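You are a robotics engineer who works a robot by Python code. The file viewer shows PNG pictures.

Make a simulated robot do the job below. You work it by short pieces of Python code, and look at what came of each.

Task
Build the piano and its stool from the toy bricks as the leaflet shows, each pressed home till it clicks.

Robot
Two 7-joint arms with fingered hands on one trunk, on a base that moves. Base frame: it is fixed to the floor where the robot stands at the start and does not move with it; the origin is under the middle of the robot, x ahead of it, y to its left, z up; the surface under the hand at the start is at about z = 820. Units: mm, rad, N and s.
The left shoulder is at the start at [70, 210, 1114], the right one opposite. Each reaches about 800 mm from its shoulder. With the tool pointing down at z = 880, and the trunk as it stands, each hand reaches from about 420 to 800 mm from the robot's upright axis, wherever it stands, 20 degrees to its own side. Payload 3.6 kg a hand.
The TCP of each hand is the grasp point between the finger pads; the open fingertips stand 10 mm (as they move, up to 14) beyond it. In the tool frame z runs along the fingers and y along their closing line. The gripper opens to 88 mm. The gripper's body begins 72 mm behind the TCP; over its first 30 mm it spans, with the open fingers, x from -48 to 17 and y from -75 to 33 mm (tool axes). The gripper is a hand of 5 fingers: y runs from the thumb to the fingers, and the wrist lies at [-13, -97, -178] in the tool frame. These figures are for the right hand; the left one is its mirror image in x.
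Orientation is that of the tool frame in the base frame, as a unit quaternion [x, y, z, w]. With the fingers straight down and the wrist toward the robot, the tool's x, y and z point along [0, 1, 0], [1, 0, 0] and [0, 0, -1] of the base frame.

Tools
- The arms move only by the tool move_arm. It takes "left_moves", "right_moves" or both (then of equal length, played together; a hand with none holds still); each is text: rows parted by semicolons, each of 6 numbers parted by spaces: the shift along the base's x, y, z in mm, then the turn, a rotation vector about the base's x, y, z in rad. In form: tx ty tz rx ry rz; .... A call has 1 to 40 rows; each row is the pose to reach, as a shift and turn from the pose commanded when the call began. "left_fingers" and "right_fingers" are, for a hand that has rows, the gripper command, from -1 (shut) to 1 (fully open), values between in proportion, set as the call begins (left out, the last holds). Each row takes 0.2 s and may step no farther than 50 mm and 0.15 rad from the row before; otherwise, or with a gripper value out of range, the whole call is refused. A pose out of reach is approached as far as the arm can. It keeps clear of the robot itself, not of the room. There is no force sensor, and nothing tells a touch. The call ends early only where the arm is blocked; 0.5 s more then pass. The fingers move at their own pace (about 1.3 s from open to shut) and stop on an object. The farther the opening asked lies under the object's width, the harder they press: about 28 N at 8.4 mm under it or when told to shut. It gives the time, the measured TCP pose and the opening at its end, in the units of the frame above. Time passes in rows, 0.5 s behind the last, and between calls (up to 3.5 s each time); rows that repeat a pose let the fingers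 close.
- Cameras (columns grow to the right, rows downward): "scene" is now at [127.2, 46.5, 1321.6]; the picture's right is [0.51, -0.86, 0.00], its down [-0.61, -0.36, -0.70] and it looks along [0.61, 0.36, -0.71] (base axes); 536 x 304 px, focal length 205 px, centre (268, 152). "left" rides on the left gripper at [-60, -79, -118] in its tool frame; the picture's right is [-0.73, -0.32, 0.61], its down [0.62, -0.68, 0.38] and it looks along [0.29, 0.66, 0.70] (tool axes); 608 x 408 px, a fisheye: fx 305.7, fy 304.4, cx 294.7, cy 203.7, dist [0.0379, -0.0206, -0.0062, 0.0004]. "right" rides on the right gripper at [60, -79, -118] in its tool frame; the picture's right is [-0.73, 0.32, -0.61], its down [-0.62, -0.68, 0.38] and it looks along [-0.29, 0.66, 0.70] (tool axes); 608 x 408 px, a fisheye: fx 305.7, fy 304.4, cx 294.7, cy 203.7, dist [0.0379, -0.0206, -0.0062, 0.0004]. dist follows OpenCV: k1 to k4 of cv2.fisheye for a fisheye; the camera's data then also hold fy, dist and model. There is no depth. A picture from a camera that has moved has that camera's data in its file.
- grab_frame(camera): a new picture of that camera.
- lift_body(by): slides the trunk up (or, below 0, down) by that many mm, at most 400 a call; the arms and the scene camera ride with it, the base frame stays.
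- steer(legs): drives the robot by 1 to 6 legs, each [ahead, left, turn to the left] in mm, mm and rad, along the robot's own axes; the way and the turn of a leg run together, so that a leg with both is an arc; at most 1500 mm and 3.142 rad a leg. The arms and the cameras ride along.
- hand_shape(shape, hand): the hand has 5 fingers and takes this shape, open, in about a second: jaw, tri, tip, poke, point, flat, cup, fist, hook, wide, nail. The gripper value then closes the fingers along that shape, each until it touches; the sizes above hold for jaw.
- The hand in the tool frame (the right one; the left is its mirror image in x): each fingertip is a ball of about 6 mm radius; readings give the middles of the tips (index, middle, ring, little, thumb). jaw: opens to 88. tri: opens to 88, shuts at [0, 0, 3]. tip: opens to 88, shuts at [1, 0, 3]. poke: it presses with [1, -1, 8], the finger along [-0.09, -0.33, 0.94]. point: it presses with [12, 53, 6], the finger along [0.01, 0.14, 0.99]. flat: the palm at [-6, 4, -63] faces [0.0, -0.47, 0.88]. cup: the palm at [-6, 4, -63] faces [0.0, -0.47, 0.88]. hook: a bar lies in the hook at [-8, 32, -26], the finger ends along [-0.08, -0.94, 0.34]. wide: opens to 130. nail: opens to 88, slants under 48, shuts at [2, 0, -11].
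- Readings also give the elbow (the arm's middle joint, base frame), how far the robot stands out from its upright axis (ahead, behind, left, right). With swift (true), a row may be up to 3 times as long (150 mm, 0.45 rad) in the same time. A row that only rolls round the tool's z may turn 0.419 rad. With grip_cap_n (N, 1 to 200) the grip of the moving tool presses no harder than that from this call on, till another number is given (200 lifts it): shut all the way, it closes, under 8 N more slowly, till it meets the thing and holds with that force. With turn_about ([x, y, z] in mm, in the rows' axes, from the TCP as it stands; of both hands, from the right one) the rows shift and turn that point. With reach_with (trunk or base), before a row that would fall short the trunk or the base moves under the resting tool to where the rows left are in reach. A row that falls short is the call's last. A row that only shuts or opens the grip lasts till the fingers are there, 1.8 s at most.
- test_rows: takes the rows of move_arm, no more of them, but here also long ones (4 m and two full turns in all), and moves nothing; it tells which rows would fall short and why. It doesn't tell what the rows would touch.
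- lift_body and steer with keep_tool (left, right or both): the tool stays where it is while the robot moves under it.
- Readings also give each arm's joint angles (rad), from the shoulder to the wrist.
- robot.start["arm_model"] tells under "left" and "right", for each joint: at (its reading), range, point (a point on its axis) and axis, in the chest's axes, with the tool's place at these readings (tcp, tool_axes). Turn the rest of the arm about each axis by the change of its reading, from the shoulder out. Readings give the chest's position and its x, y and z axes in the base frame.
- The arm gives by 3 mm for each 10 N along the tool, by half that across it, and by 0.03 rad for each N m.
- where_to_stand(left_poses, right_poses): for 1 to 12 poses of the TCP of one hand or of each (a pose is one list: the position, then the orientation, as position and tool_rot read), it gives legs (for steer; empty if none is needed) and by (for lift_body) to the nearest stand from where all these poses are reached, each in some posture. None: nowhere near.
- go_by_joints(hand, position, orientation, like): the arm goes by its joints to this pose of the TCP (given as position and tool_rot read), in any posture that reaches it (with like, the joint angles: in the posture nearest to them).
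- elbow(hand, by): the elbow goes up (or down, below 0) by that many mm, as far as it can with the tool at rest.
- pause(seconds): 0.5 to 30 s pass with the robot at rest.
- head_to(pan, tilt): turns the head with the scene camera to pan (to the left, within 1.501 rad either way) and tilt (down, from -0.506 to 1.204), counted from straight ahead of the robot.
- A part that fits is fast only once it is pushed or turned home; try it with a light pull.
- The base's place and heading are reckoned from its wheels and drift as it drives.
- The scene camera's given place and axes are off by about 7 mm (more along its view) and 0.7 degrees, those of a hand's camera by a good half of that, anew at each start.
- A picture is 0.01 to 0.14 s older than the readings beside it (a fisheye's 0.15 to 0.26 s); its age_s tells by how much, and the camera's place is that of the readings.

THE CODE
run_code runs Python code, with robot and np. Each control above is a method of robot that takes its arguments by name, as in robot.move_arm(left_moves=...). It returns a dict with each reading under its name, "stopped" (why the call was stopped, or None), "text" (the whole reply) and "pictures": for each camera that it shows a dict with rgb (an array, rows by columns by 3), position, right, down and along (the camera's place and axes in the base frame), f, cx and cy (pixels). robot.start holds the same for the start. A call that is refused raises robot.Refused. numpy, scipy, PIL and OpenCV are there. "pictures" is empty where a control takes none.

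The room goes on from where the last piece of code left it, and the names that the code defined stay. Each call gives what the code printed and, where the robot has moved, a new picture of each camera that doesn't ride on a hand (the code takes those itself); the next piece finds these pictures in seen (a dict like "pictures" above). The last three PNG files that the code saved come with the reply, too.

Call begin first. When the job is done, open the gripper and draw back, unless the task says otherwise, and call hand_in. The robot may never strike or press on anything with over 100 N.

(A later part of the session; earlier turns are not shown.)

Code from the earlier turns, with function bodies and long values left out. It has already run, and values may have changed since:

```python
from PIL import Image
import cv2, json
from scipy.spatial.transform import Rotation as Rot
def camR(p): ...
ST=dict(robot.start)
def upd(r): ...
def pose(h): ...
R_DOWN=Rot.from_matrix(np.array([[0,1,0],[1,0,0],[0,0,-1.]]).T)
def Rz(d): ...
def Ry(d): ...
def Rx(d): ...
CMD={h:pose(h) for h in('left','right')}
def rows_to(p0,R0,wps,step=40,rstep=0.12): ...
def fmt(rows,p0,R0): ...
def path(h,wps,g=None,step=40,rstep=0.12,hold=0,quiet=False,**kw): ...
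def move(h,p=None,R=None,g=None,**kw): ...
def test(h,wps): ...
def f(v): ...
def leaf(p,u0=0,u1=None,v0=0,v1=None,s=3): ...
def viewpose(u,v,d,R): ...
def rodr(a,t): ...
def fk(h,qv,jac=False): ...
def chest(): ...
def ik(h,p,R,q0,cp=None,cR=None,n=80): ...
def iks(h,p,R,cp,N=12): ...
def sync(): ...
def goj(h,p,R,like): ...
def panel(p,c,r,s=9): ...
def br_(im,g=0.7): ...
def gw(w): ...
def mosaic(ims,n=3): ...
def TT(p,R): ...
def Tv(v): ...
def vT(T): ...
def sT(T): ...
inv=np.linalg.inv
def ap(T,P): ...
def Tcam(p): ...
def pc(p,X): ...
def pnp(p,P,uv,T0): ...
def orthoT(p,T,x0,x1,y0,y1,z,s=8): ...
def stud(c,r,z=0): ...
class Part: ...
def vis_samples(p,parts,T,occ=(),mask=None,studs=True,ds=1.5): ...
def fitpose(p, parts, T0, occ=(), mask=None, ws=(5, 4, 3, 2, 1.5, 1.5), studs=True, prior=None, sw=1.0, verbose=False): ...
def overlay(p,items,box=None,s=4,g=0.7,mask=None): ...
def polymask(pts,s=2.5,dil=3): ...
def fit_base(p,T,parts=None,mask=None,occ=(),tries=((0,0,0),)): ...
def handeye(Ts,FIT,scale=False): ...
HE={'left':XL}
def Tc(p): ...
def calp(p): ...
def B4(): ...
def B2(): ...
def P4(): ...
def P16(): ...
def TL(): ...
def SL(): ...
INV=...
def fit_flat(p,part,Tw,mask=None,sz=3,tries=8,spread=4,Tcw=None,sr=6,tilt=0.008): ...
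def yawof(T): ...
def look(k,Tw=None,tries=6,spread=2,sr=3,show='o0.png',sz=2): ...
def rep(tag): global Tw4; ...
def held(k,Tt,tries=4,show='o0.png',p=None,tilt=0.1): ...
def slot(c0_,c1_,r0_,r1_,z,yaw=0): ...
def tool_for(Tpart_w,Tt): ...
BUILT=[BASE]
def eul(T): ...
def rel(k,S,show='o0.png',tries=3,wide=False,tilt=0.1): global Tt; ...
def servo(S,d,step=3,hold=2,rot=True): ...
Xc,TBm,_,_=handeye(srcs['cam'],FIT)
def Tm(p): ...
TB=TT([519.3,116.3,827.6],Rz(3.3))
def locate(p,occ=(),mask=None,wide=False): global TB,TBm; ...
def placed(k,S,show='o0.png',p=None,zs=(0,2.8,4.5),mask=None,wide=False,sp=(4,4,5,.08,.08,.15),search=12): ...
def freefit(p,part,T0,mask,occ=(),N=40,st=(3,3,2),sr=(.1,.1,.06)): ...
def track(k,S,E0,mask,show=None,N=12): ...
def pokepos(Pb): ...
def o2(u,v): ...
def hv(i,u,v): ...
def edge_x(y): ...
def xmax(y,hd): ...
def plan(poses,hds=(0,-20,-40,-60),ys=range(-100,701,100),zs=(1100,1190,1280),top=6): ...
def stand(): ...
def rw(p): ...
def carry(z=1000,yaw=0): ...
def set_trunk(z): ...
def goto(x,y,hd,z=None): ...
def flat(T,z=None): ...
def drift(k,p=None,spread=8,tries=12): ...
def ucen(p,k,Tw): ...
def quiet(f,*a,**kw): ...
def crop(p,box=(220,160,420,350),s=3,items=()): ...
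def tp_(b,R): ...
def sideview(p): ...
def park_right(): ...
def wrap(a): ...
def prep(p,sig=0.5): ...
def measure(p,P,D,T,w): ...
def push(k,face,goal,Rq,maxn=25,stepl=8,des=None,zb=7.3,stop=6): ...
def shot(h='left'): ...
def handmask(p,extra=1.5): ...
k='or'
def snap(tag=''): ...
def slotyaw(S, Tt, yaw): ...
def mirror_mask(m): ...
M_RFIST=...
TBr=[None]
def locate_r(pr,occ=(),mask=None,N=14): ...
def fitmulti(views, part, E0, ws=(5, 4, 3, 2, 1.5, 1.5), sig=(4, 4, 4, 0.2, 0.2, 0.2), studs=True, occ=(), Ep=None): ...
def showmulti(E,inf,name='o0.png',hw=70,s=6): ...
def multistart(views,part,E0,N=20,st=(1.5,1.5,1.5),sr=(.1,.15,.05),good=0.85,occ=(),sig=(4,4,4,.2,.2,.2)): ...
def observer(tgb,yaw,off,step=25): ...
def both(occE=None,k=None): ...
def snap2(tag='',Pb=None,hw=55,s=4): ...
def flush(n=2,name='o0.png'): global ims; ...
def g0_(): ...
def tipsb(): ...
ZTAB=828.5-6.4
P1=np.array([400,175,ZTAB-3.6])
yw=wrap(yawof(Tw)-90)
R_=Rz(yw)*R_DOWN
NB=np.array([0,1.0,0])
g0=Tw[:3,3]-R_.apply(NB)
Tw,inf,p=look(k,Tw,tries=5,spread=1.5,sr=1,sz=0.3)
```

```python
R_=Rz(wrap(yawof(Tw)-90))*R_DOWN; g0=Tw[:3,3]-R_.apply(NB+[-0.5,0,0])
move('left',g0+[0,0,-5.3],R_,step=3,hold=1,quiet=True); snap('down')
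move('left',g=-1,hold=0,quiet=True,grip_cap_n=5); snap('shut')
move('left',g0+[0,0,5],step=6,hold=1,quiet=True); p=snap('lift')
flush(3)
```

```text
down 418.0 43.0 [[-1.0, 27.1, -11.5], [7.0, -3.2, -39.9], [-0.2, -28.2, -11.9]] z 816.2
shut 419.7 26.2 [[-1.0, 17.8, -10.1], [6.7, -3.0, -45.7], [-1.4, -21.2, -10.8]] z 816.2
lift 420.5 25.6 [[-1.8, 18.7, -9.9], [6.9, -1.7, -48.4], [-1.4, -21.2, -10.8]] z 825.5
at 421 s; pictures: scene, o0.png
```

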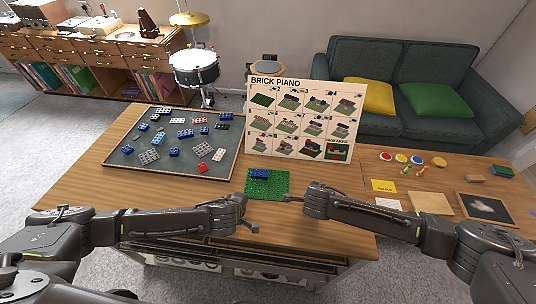

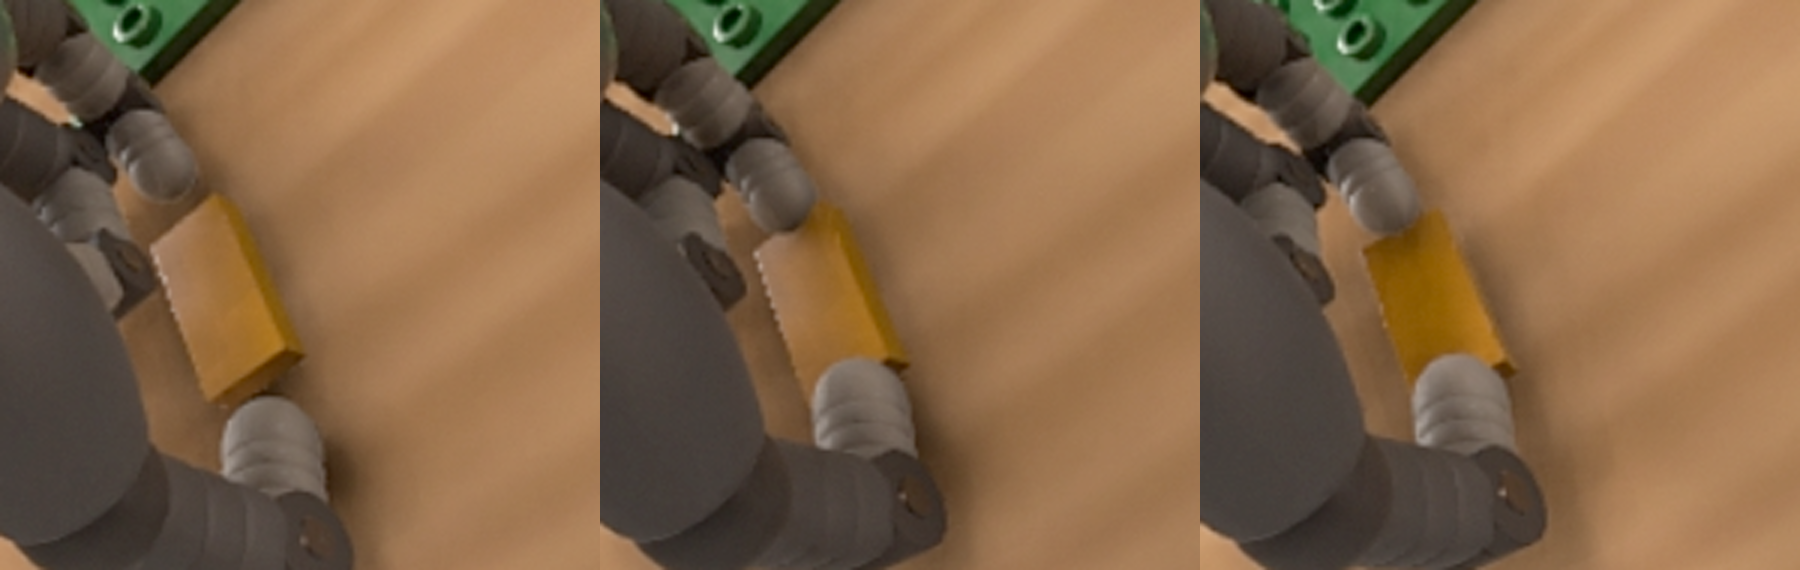

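```python
Tt=TT([-0.7,-0.3,-1.5],R_DOWN.inv()*Rz(90))
S=slotyaw(slot(4,5,4,4,0),Tt,-86)
P_,R_=tool_for(TB@TT([-4,0,11],np.eye(3))@S,Tt)
path('left',[([g0[0],g0[1],P_[2]+2],None,10),([430,135,P_[2]+2],R_,30),(P_,R_,25)],rstep=0.14,hold=2,quiet=True)
def rel2(k,S,N=8,show='o0.png',sig=(3,3,3,.15,.2,.12),hw=60,st=(1.2,1.2,1.2),sr=(.08,.1,.04),good=0.8):
    global Tt
    p=shot(); pr=shot('right'); part=INV[k][0]
    Tb,infb=locate(p,occ=[part.at(inv(HE['left'])@Tt)])
    E0=inv(Tb)@inv(HE['left'])@Tt
    Tbr,infr=locate_r(pr,occ=[part.at(inv(Tc(pr))@TBr[0]@TB@E0)])
    # left hand as seen by the right camera
    mr=M_RFIST.copy(); Tl=Tbr@inv(Tb)@inv(HE['left']); tips=p['tips']; nail=p['shape']=='nail' and tips[0][2]<-5
    def caps(a,b,ra,rb):
        for t in np.linspace(0,1,10):
            c=ap(Tl,a+(b-a)*t+[0.5,1.2,0]); u=pc(pr,c); cv2.circle(mr,(int(round(u[0])),int(round(u[1]))),int(round((ra+(rb-ra)*t+0.7)/np.linalg.norm(c)*308)),1,-1)
    cam=inv(Tl)[:3,3]; pcn=Tt[:3,3]
    for i in(0,1,4):
        t=tips[i]; sg=1 if i<4 else -1
        if t[2]<-25: continue
        j1=t+(np.array([0,17*sg,-7]) if nail else np.array([0,7*sg,-15])); j2=j1+[0,5*sg,-22]
        caps(t,j1,6,7); caps(j1,j2,7,9)
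    V=[(p,Tb,handmask(p,0.0),1)]+([(pr,Tbr,mr,0.6)] if infr['inl']>0.4 else [])
    E,inf=multistart(V,part,E0,N=N,sig=sig,st=st,sr=sr,good=good,occ=[o for o in BUILT[1:]])
    Tt=HE['left']@Tb@E; D=inv(S)@E; Db=TT([0,0,0],S[:3,:3])@D@TT([0,0,0],S[:3,:3].T)
    print('rel',Db[:3,3],'rot',eul(Db),'| in hand',Tt[:3,3],'| inl %.2f (%.2f %.2f) w %.1f'%(inf['inl'],infb['inl'],infr['inl'],ST['left_grip_width']),'TB',TB[:3,3],'t',ST['clock'])
    if show: showmulti(E,inf,show,hw=hw,s=7)
    return Db,inf
D,inf=rel2(k,S,N=20)
```

```text
rel [-4.17 -6.49  7.38] rot [ 0.59 -6.54 -4.01] | in hand [ 1.78  0.5  -0.24] | inl 0.80 (0.74 0.63) w 21.6 TB [523.58 119.25 829.14] t 424.6
at 425 s; pictures: scene, o0.png
```

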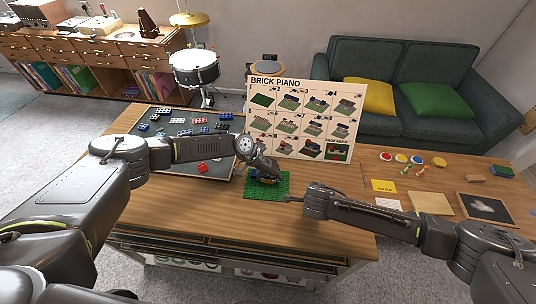

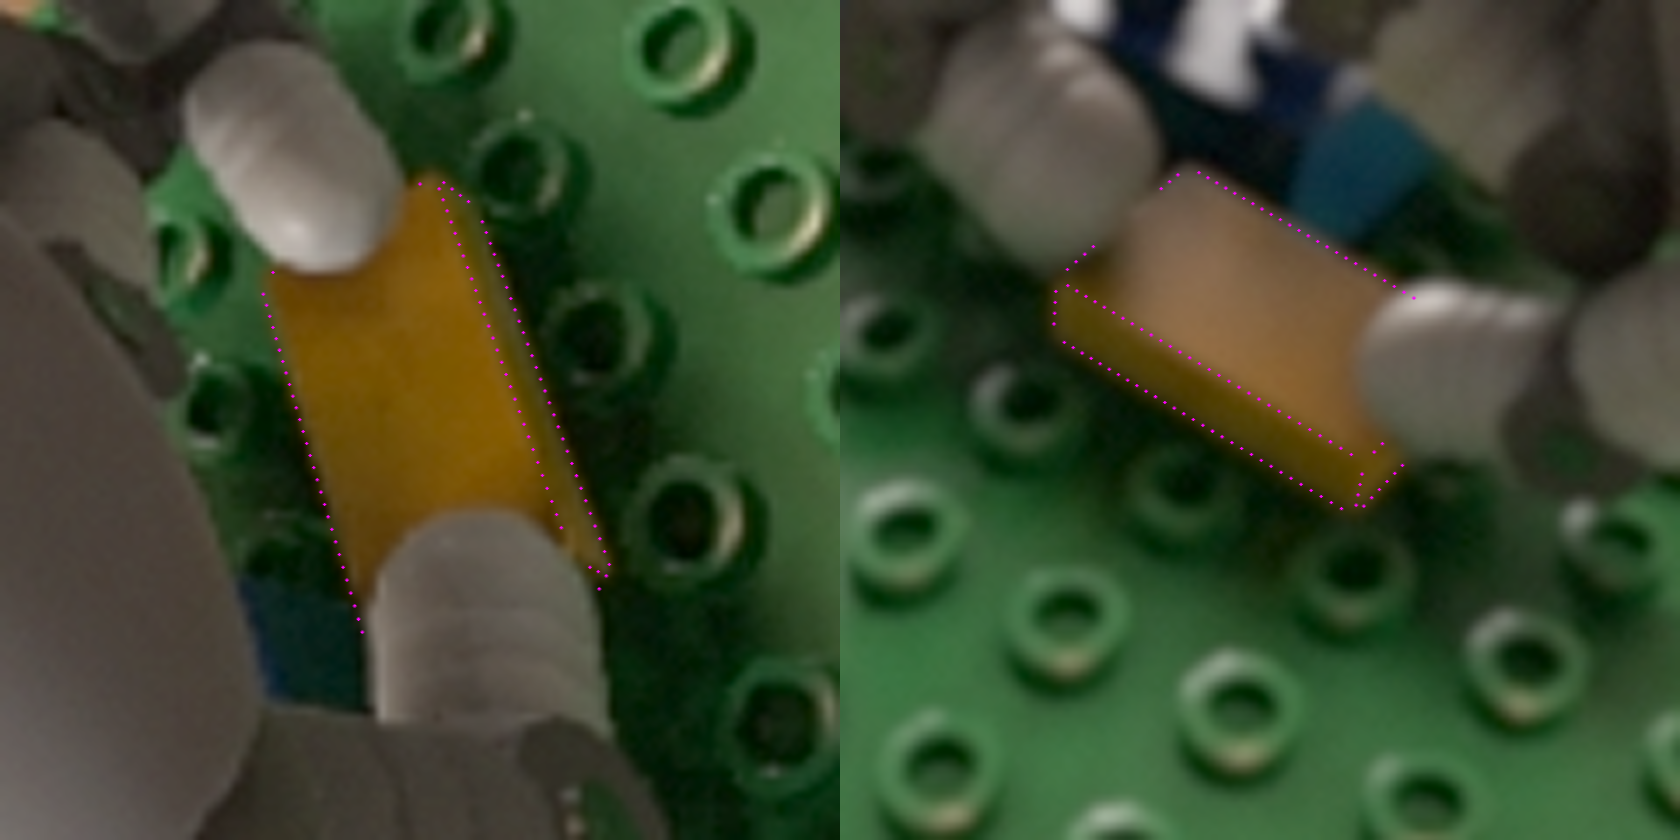

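```python
def correct(S,D,goal,rot=(0,0,1),step=4,hold=1):
    # D: pose error in base-plate axes about the slot origin
    Rb=Rot.from_matrix(TB[:3,:3]); rv=-Rot.from_matrix(D[:3,:3]).as_rotvec()*np.array(rot)
    dR=Rot.from_rotvec(Rb.apply(rv)); R_=dR*CMD['left'][1]
    P_=ap(TB,S[:3,3]+np.array(goal))-R_.apply(Tt[:3,3])
    move('left',P_,R_,step=step,hold=hold,quiet=True)
correct(S,D,[-0.5,0,6.0],step=5)
D,inf=rel2(k,S,N=10)
```

```text
rel [0.04 0.08 7.01] rot [-0.45 -8.6  -0.58] | in hand [ 1.94  0.58 -0.3 ] | inl 0.72 (0.75 0.69) w 21.6 TB [523.16 119.04 828.27] t 425.5
at 425 s; pictures: scene, o0.png
```

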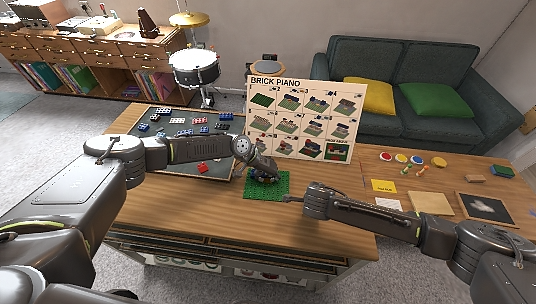

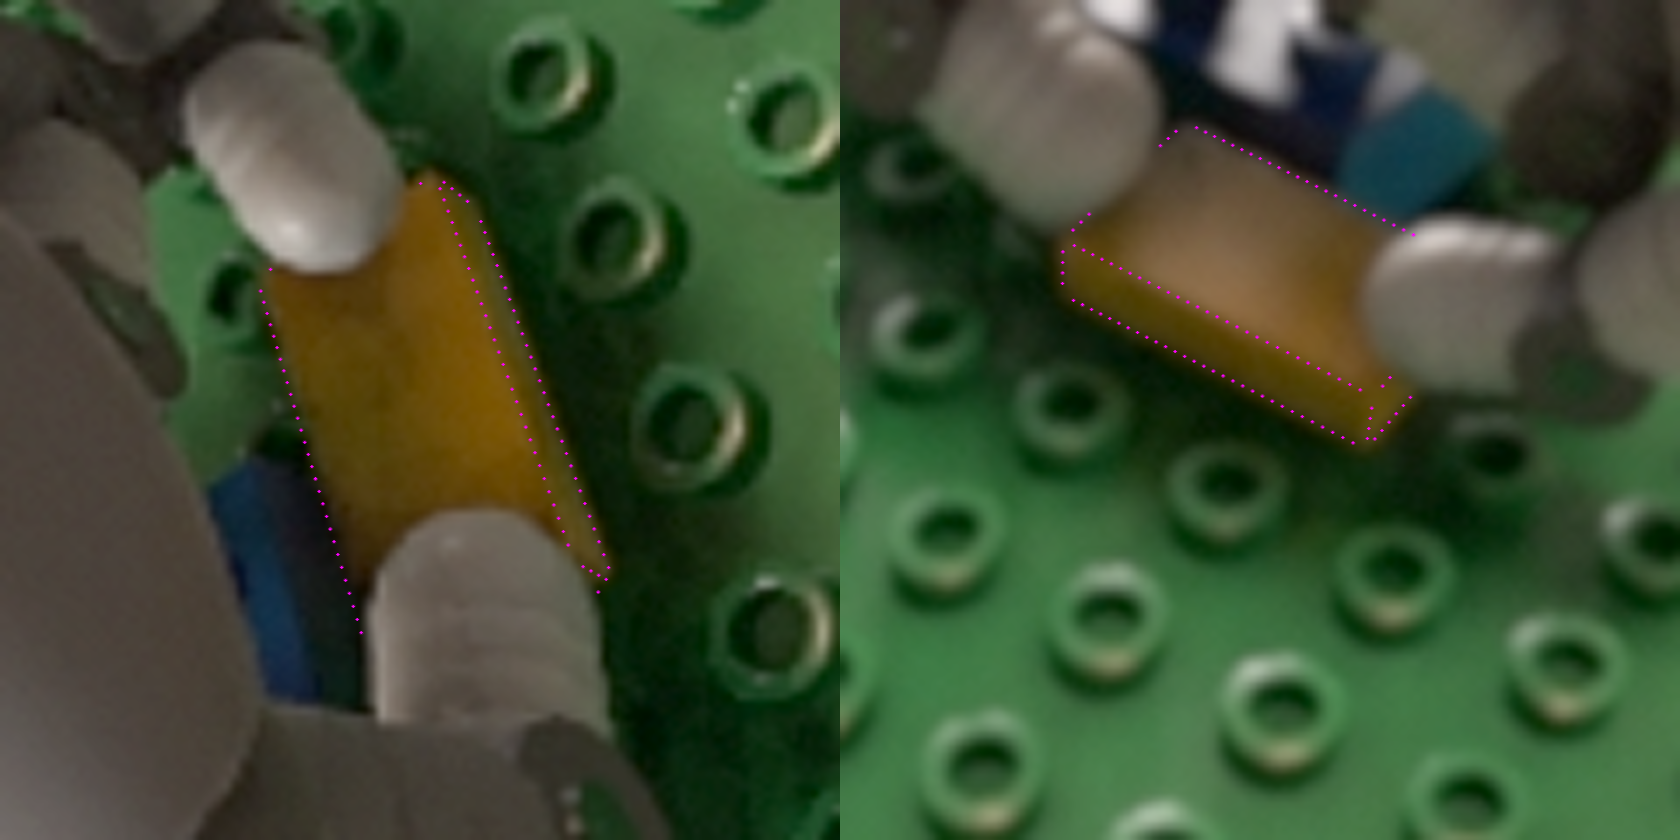

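```python
move('left',CMD['left'][0]+[0,0,-4.5],step=1.5,hold=1,quiet=True); D,inf=rel2(k,S,N=10,show='o1.png')
move('left',CMD['left'][0]+[0,0,-2],step=1,hold=1,quiet=True); D,inf=rel2(k,S,N=10)
```

```text
rel [0.67 1.06 5.11] rot [  0.66 -12.38  -0.  ] | in hand [ 1.77  0.65 -1.09] | inl 0.68 (0.76 0.69) w 21.8 TB [522.5  117.92 826.44] t 426.3
rel [0.56 1.04 5.01] rot [  0.65 -12.21   0.69] | in hand [ 1.31  0.53 -1.41] | inl 0.58 (0.75 0.68) w 22.1 TB [522.14 117.98 824.87] t 427.1
at 427 s; pictures: scene, o1.png, o0.png
```

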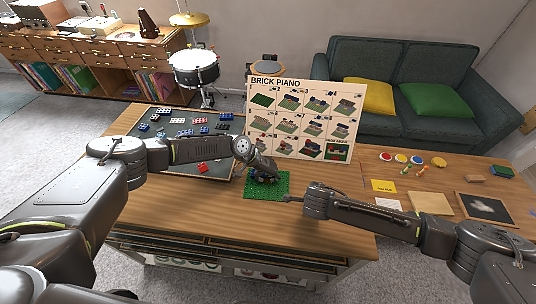

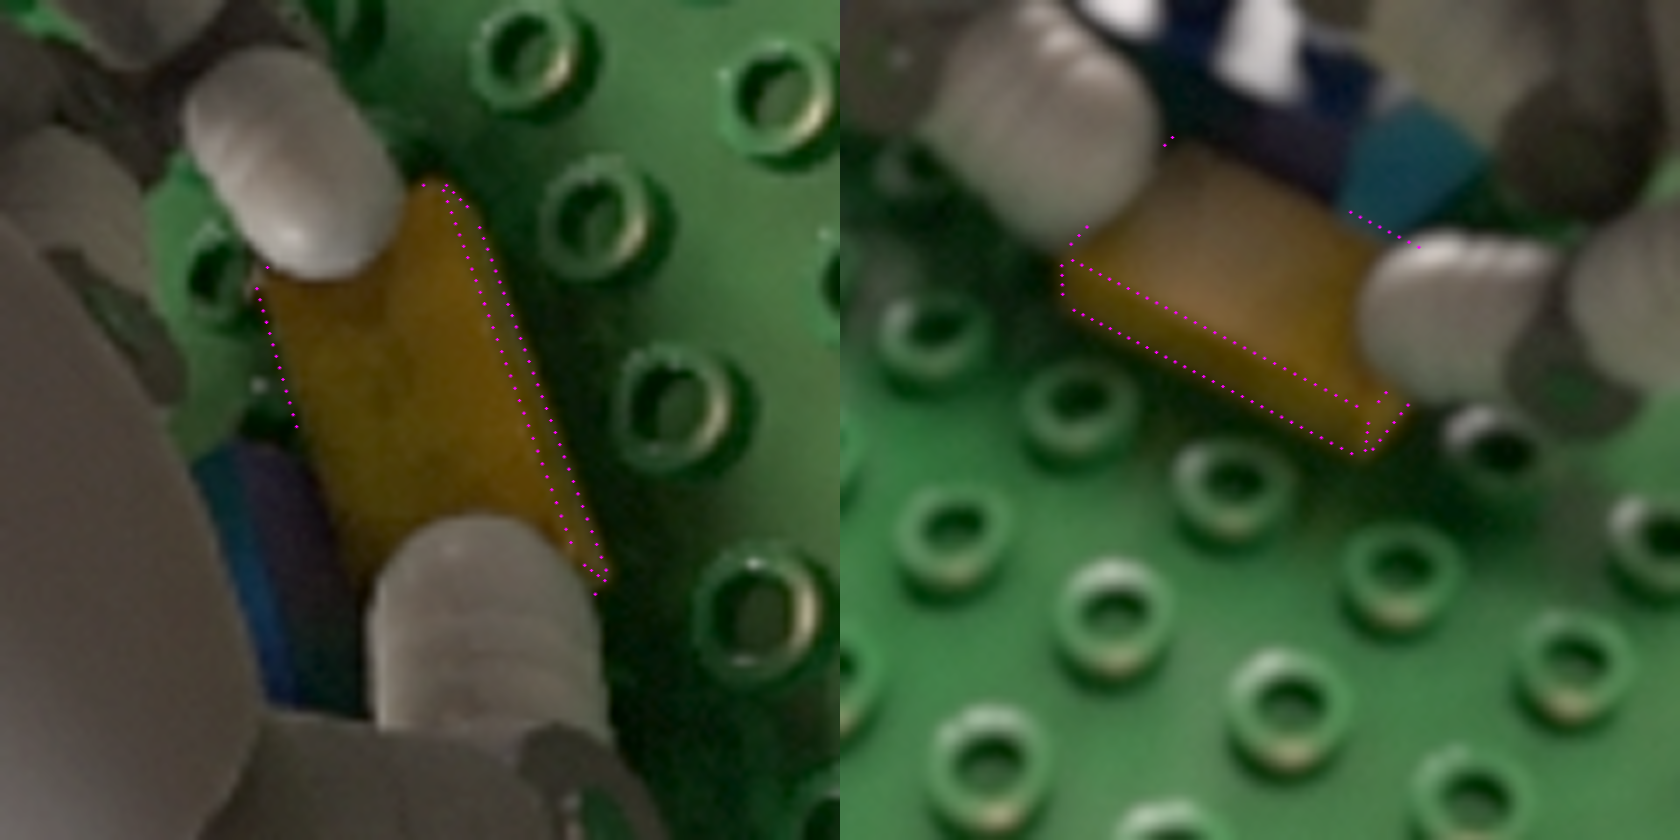

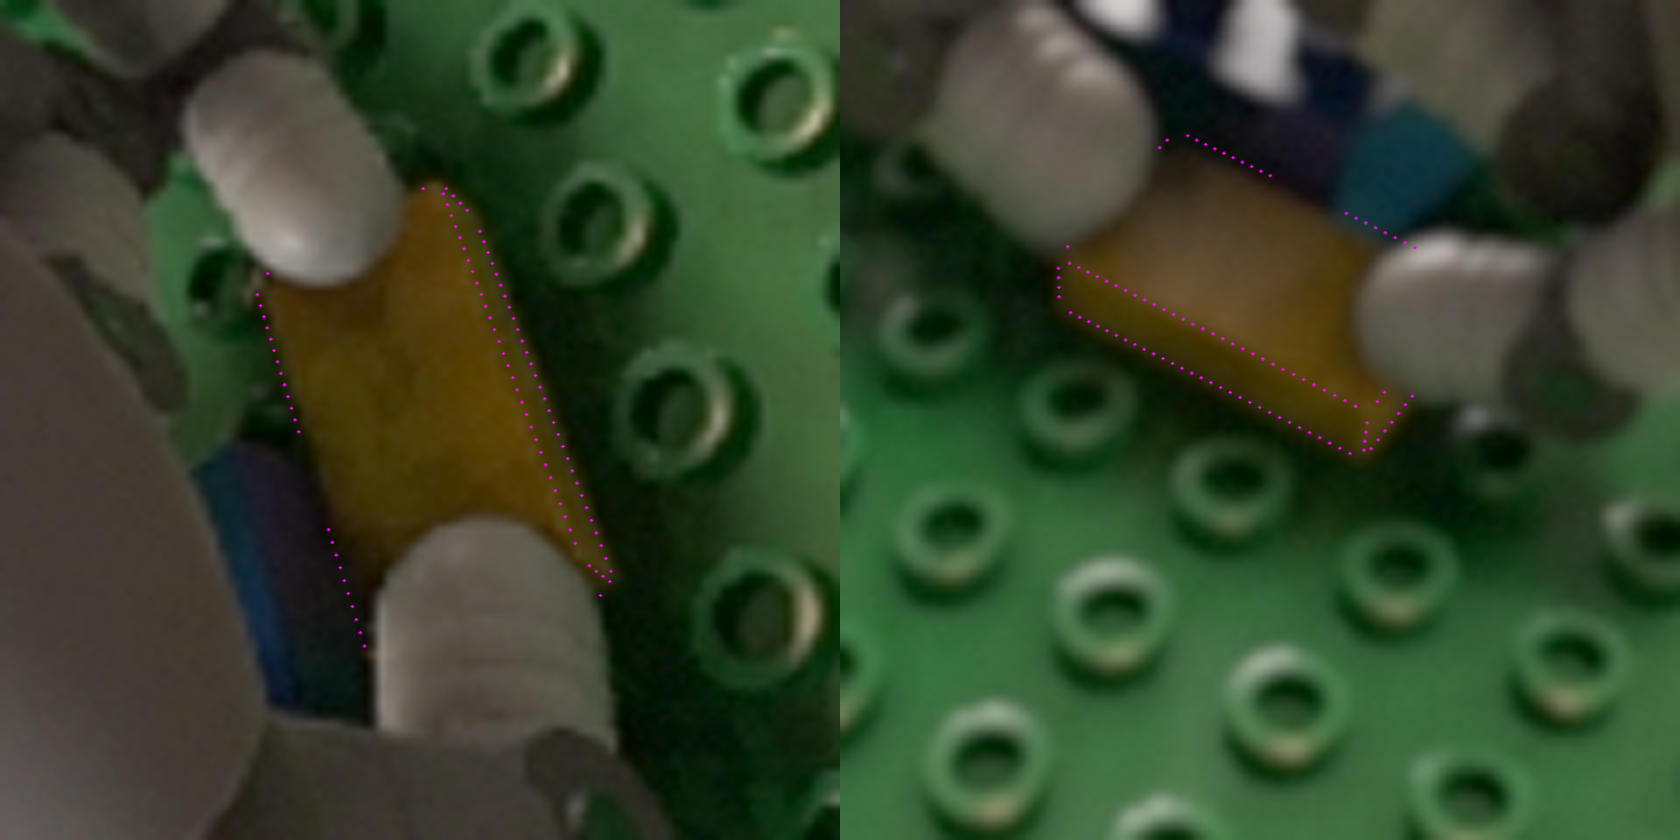

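```python
V=[(o['p'],o['Tb'],handmask(o['p'],0.0) if o['p']['h']=='left' else None,1 if o['p']['h']=='left' else .6) for o in inf['v']]
pr=V[1][0]; mr=M_RFIST.copy()
c=np.clip(pc(pr,ap(inf['v'][1]['Tb']@S@D,[0,0,3])),[60,60],[548,348]).astype(int); print(c)
for (u,v,r_) in[(1050,130,118),(1460,315,95)]: cv2.circle(mr,(int((u-840)/7+c[0]-60),int(v/7+c[1]-60)),int(r_/7),1,-1)
V[1]=(pr,V[1][1],mr,.6)
E,inf2=multistart(V,INV[k][0],S@Tv([0,0,4,0,0,0]),N=30,sig=(3,3,3,.15,.2,.1),good=.9)
Dd=TT([0,0,0],S[:3,:3])@inv(S)@E@TT([0,0,0],S[:3,:3].T); print(sT(Dd),inf2['inl']); showmulti(E,inf2,hw=60,s=7)
print(V[0][0]['tips'])
Image.fromarray(overlay(pr,[],(0,0,304,260),4)).save('o1.png')
```

```text
[85 60]
[1.08 0.2  3.04] rot [ 1.09 -7.65  0.9 ] 0.5585136556854615
[[ -1.6  16.1  -9.8]
 [  6.9  -1.7 -48.4]
 [ 20.8  -3.6 -53.4]
 [ 31.1  -4.6 -58. ]
 [ -1.5 -20.1 -11.3]]
at 427 s; pictures: o0.png, o1.png
```

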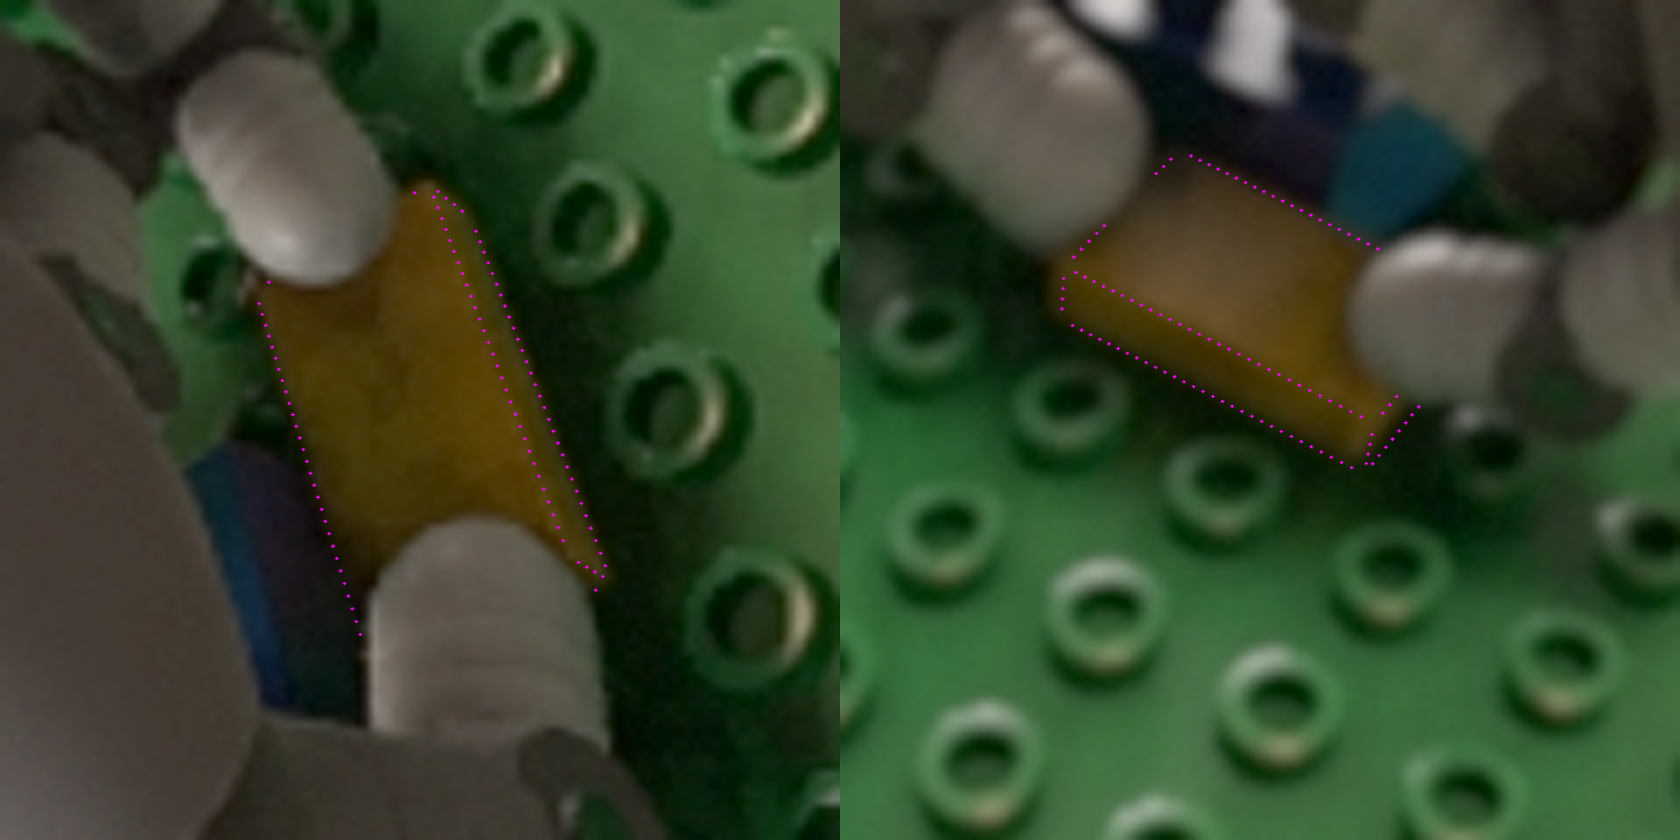

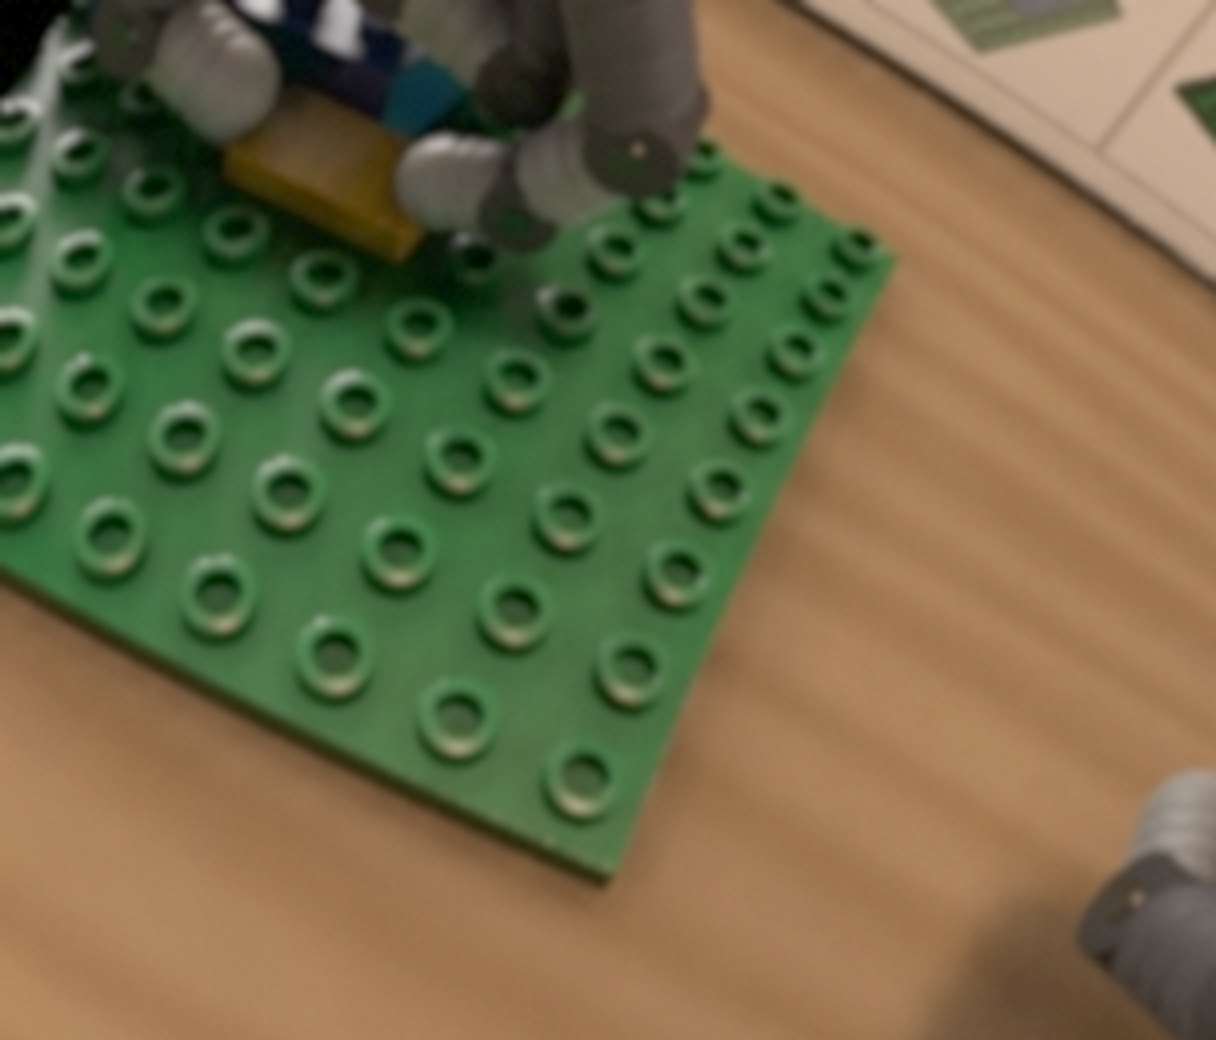

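```python
move('left',CMD['left'][0]+[0,0,3],step=1.5,hold=0,quiet=True); snap2('unload')
move('left',g=gw(38),hold=3,quiet=True); snap2('open')
move('left',CMD['left'][0]+[-3,0,25],step=6,hold=1,quiet=True); snap2('up'); flush(2,'o1.png')
def placed2(k,S,E0=None,N=15,show='o0.png',hw=60,sig=(3,3,3,.2,.2,.15),st=(1.2,1.2,1.5),sr=(.08,.12,.04),good=.85,useR=True):
    E0=S@Tv([0,0,2.5,0,0,0]) if E0 is None else E0
    if useR: V,q_=both(E0,k)
    else:
        p=shot(); Tb,infb=locate(p,occ=[INV[k][0].at(inv(Tm(p))@TBm@E0)]); V=[(p,Tb,handmask(p,.5),1)]; q_=round(infb['inl'],2)
    occ=[]
    for o in BUILT[1:]:
        import copy; o2_=copy.copy(o); o2_.nx-=0.2; o2_.ny-=0.2
        if o.T[2,3]+o.h>S[2,3]+1: occ.append(o2_)
    E,inf=multistart(V,INV[k][0],E0,N=N,sig=sig,st=st,sr=sr,good=good,occ=occ)
    Dd=TT([0,0,0],S[:3,:3])@inv(S)@E@TT([0,0,0],S[:3,:3].T); print('placed',k,Dd[:3,3],'rot',eul(Dd),'inl %.2f'%inf['inl'],q_,'TB',TB[:3,3],round(yawof(TB),1))
    if show: showmulti(E,inf,show,hw=hw,s=int(420/hw))
    return E
E=placed2(k,S)
```

```text
unload 427.8 w 22.0 [[-1.6, 16.1, -9.8], [6.9, -1.7, -48.4], [-1.5, -20.1, -11.3]] z 830.5
open 429.3 w 38.8 [[-1.1, 25.4, -11.0], [7.1, -2.6, -40.1], [0.2, -25.6, -11.7]] z 830.6
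up 430.9 w 38.8 [[-1.1, 25.4, -11.0], [7.1, -2.6, -40.1], [0.2, -25.6, -11.7]] z 856.9
placed or [ 0.98 -5.4   3.94] rot [0.2  0.42 4.15] inl 0.74 (0.73, 0.76) TB [522.9  118.09 827.74] 6.2
at 431 s; pictures: scene, o1.png, o0.png
```

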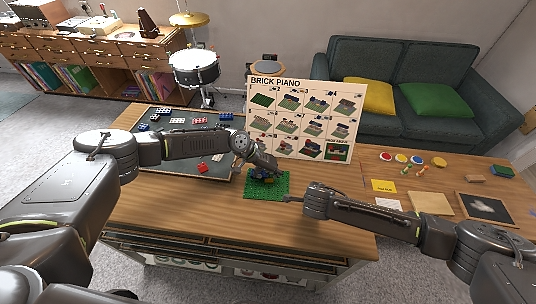

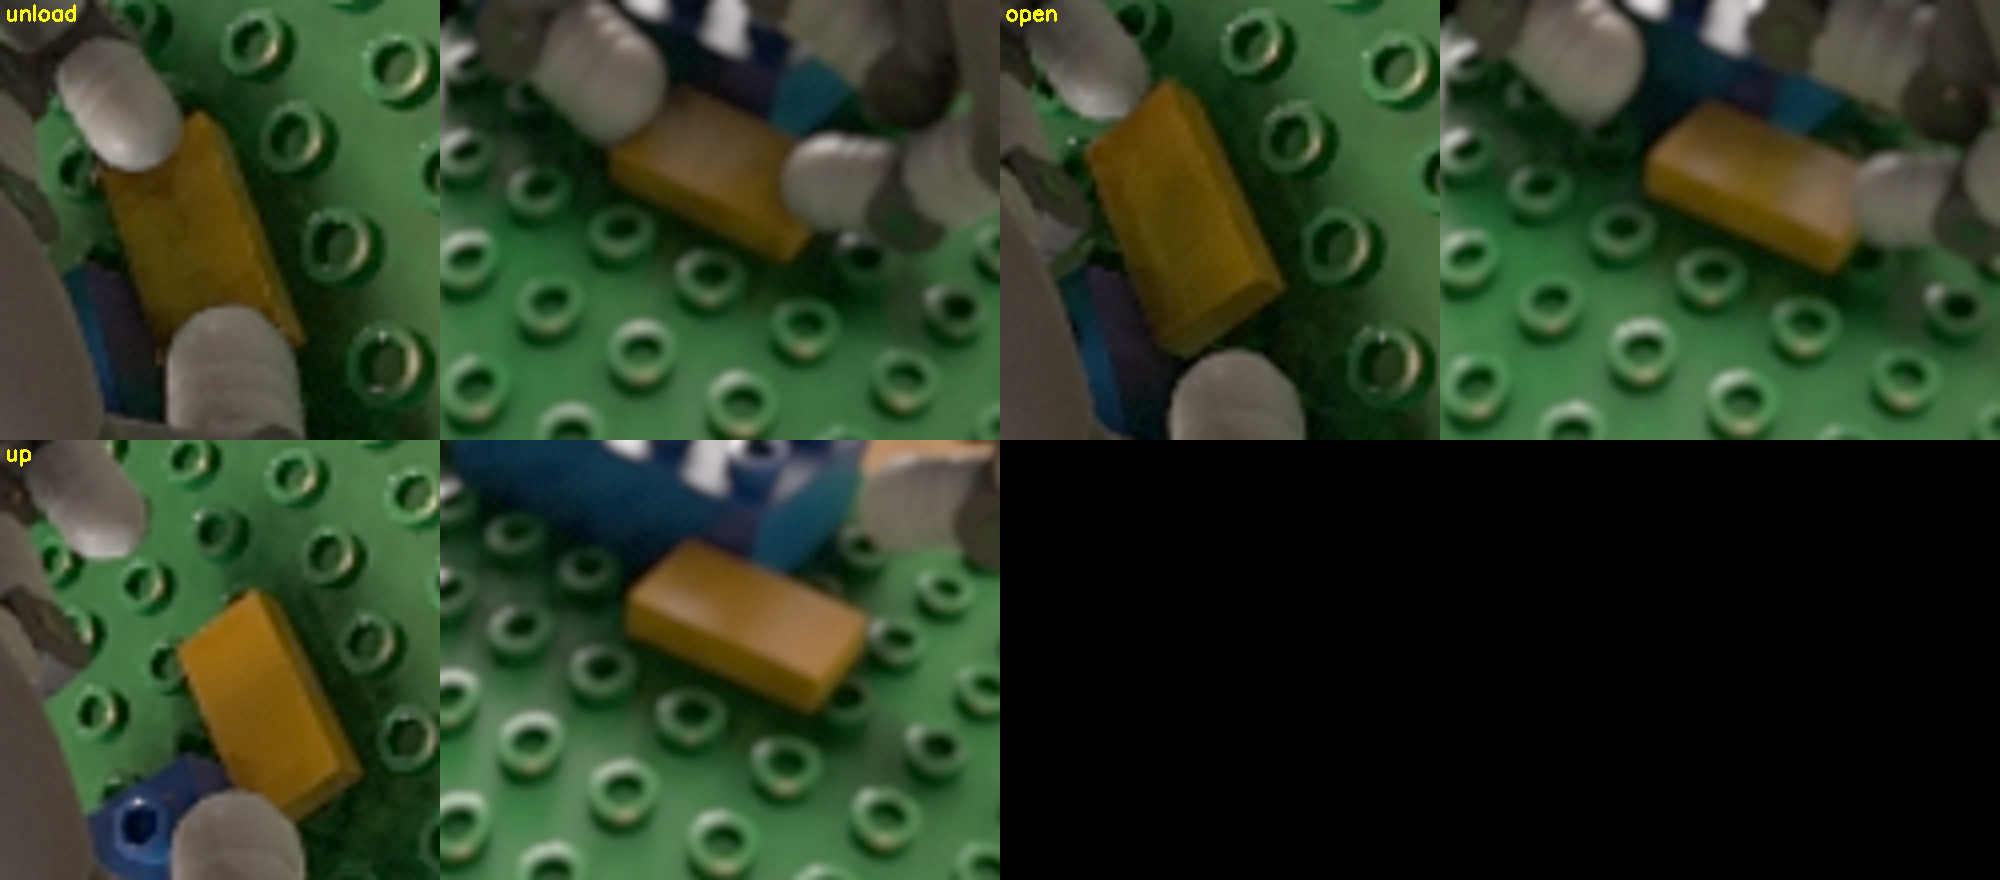

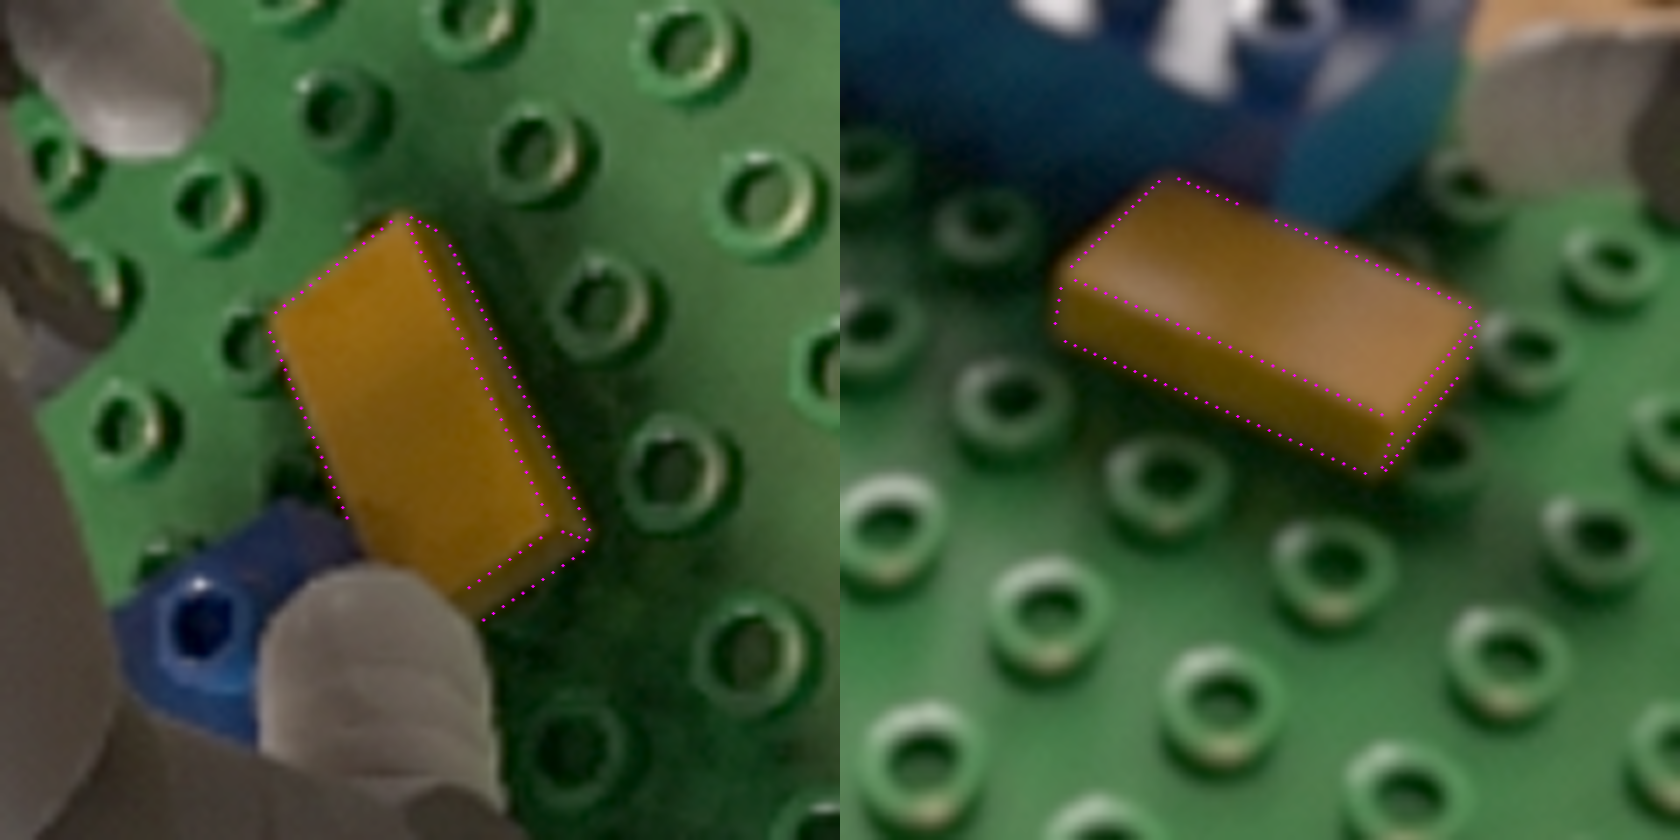

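```python
move('left',CMD['left'][0]+[0,0,20],quiet=True)
upd(robot.hand_shape(shape='poke',hand='left')); upd(robot.pause(seconds=1)); print(ST['left_fingertips'][0])
POKE=np.array([-1.3,1.6,2.8])
def fing(pts,yaw=-88,step=3,hold=1,tilt=None):
    Rq=Rot.from_matrix(TB[:3,:3])*Rz(yaw)*R_DOWN
    path('left',[(ap(TB,b[:3])-Rq.apply(POKE),Rq,b[3] if len(b)>3 else step) for b in pts],hold=hold,quiet=True)
fing([(28,-17,40,15),(28,-17,20,8)],hold=2); E=placed2(k,S,E,show=None)
fing([(27,-17,11.6,3)]); E=placed2(k,S,E,show=None)
fing([(23,-17,11.6,2)]); E=placed2(k,S,E,show=None); print(V[0][0]['tips'][0])
fing([(22,-17,11.6,2)]); E=placed2(k,S,E)
```

```text
[-1.5, -1.2, 2.4]
placed or [ 0.51 -5.5   4.18] rot [0.91 2.28 4.71] inl 0.72 (0.79, 0.77) TB [522.66 118.69 827.34] 6.1
placed or [ 0.48 -5.54  4.19] rot [0.87 2.49 4.55] inl 0.71 (0.8, 0.76) TB [522.19 118.22 827.42] 6.2
placed or [ 0.09 -5.52  3.98] rot [1.35 2.86 3.2 ] inl 0.64 (0.77, 0.74) TB [521.91 118.23 828.61] 6.5
[-1.6 16.1 -9.8]
placed or [-0.72 -5.35  4.  ] rot [1.2  2.71 0.3 ] inl 0.64 (0.77, 0.74) TB [522.27 117.17 828.64] 6.3
at 439 s; pictures: scene, o0.png
```

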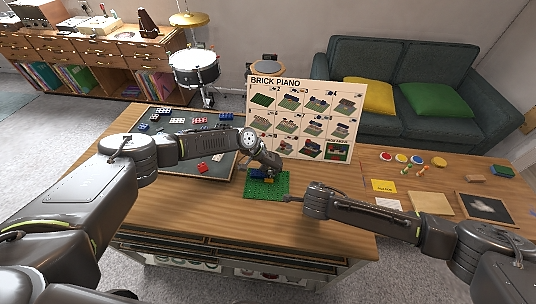

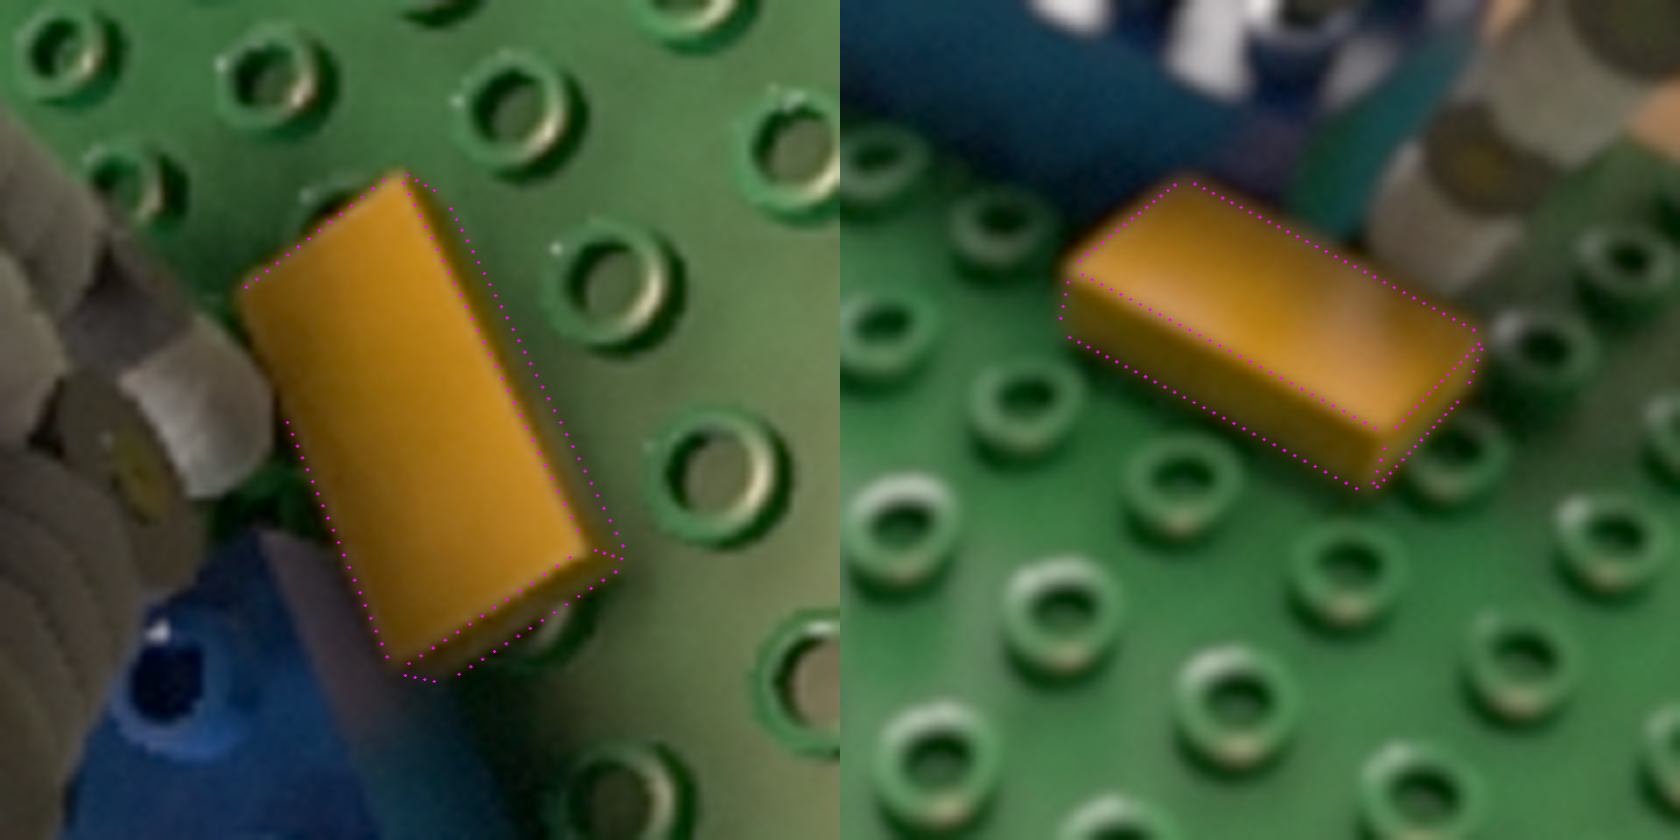

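```python
fing([(25,-17,11.6,2),(25,-17,22,4),(7.5,-32,22,8),(7.5,-31,11.8,3)]); E=placed2(k,S,E,show=None)
for y in(-26,-24,-22.5):
    fing([(7.5,y,11.8,1.5)]); E=placed2(k,S,E)
    if E[1,3]>-0.8: break
```

```text
placed or [-0.43 -5.14  3.9 ] rot [-1.58  0.85 -1.34] inl 0.71 (0.73, 0.71) TB [522.63 117.44 827.14] 6.1
placed or [-0.18 -3.97  4.11] rot [ 0.97 -1.41 -0.74] inl 0.66 (0.73, 0.69) TB [522.51 118.59 827.57] 6.4
placed or [ 0.41 -1.25  4.16] rot [ 2.22 -3.51 -2.1 ] inl 0.61 (0.74, 0.7) TB [522.67 119.25 828.25] 6.2
placed or [-0.84 -0.45  3.66] rot [ 0.38 -5.79  7.6 ] inl 0.60 (0.74, 0.7) TB [522.72 119.81 828.4 ] 6.0
at 444 s; pictures: scene, o0.png
```

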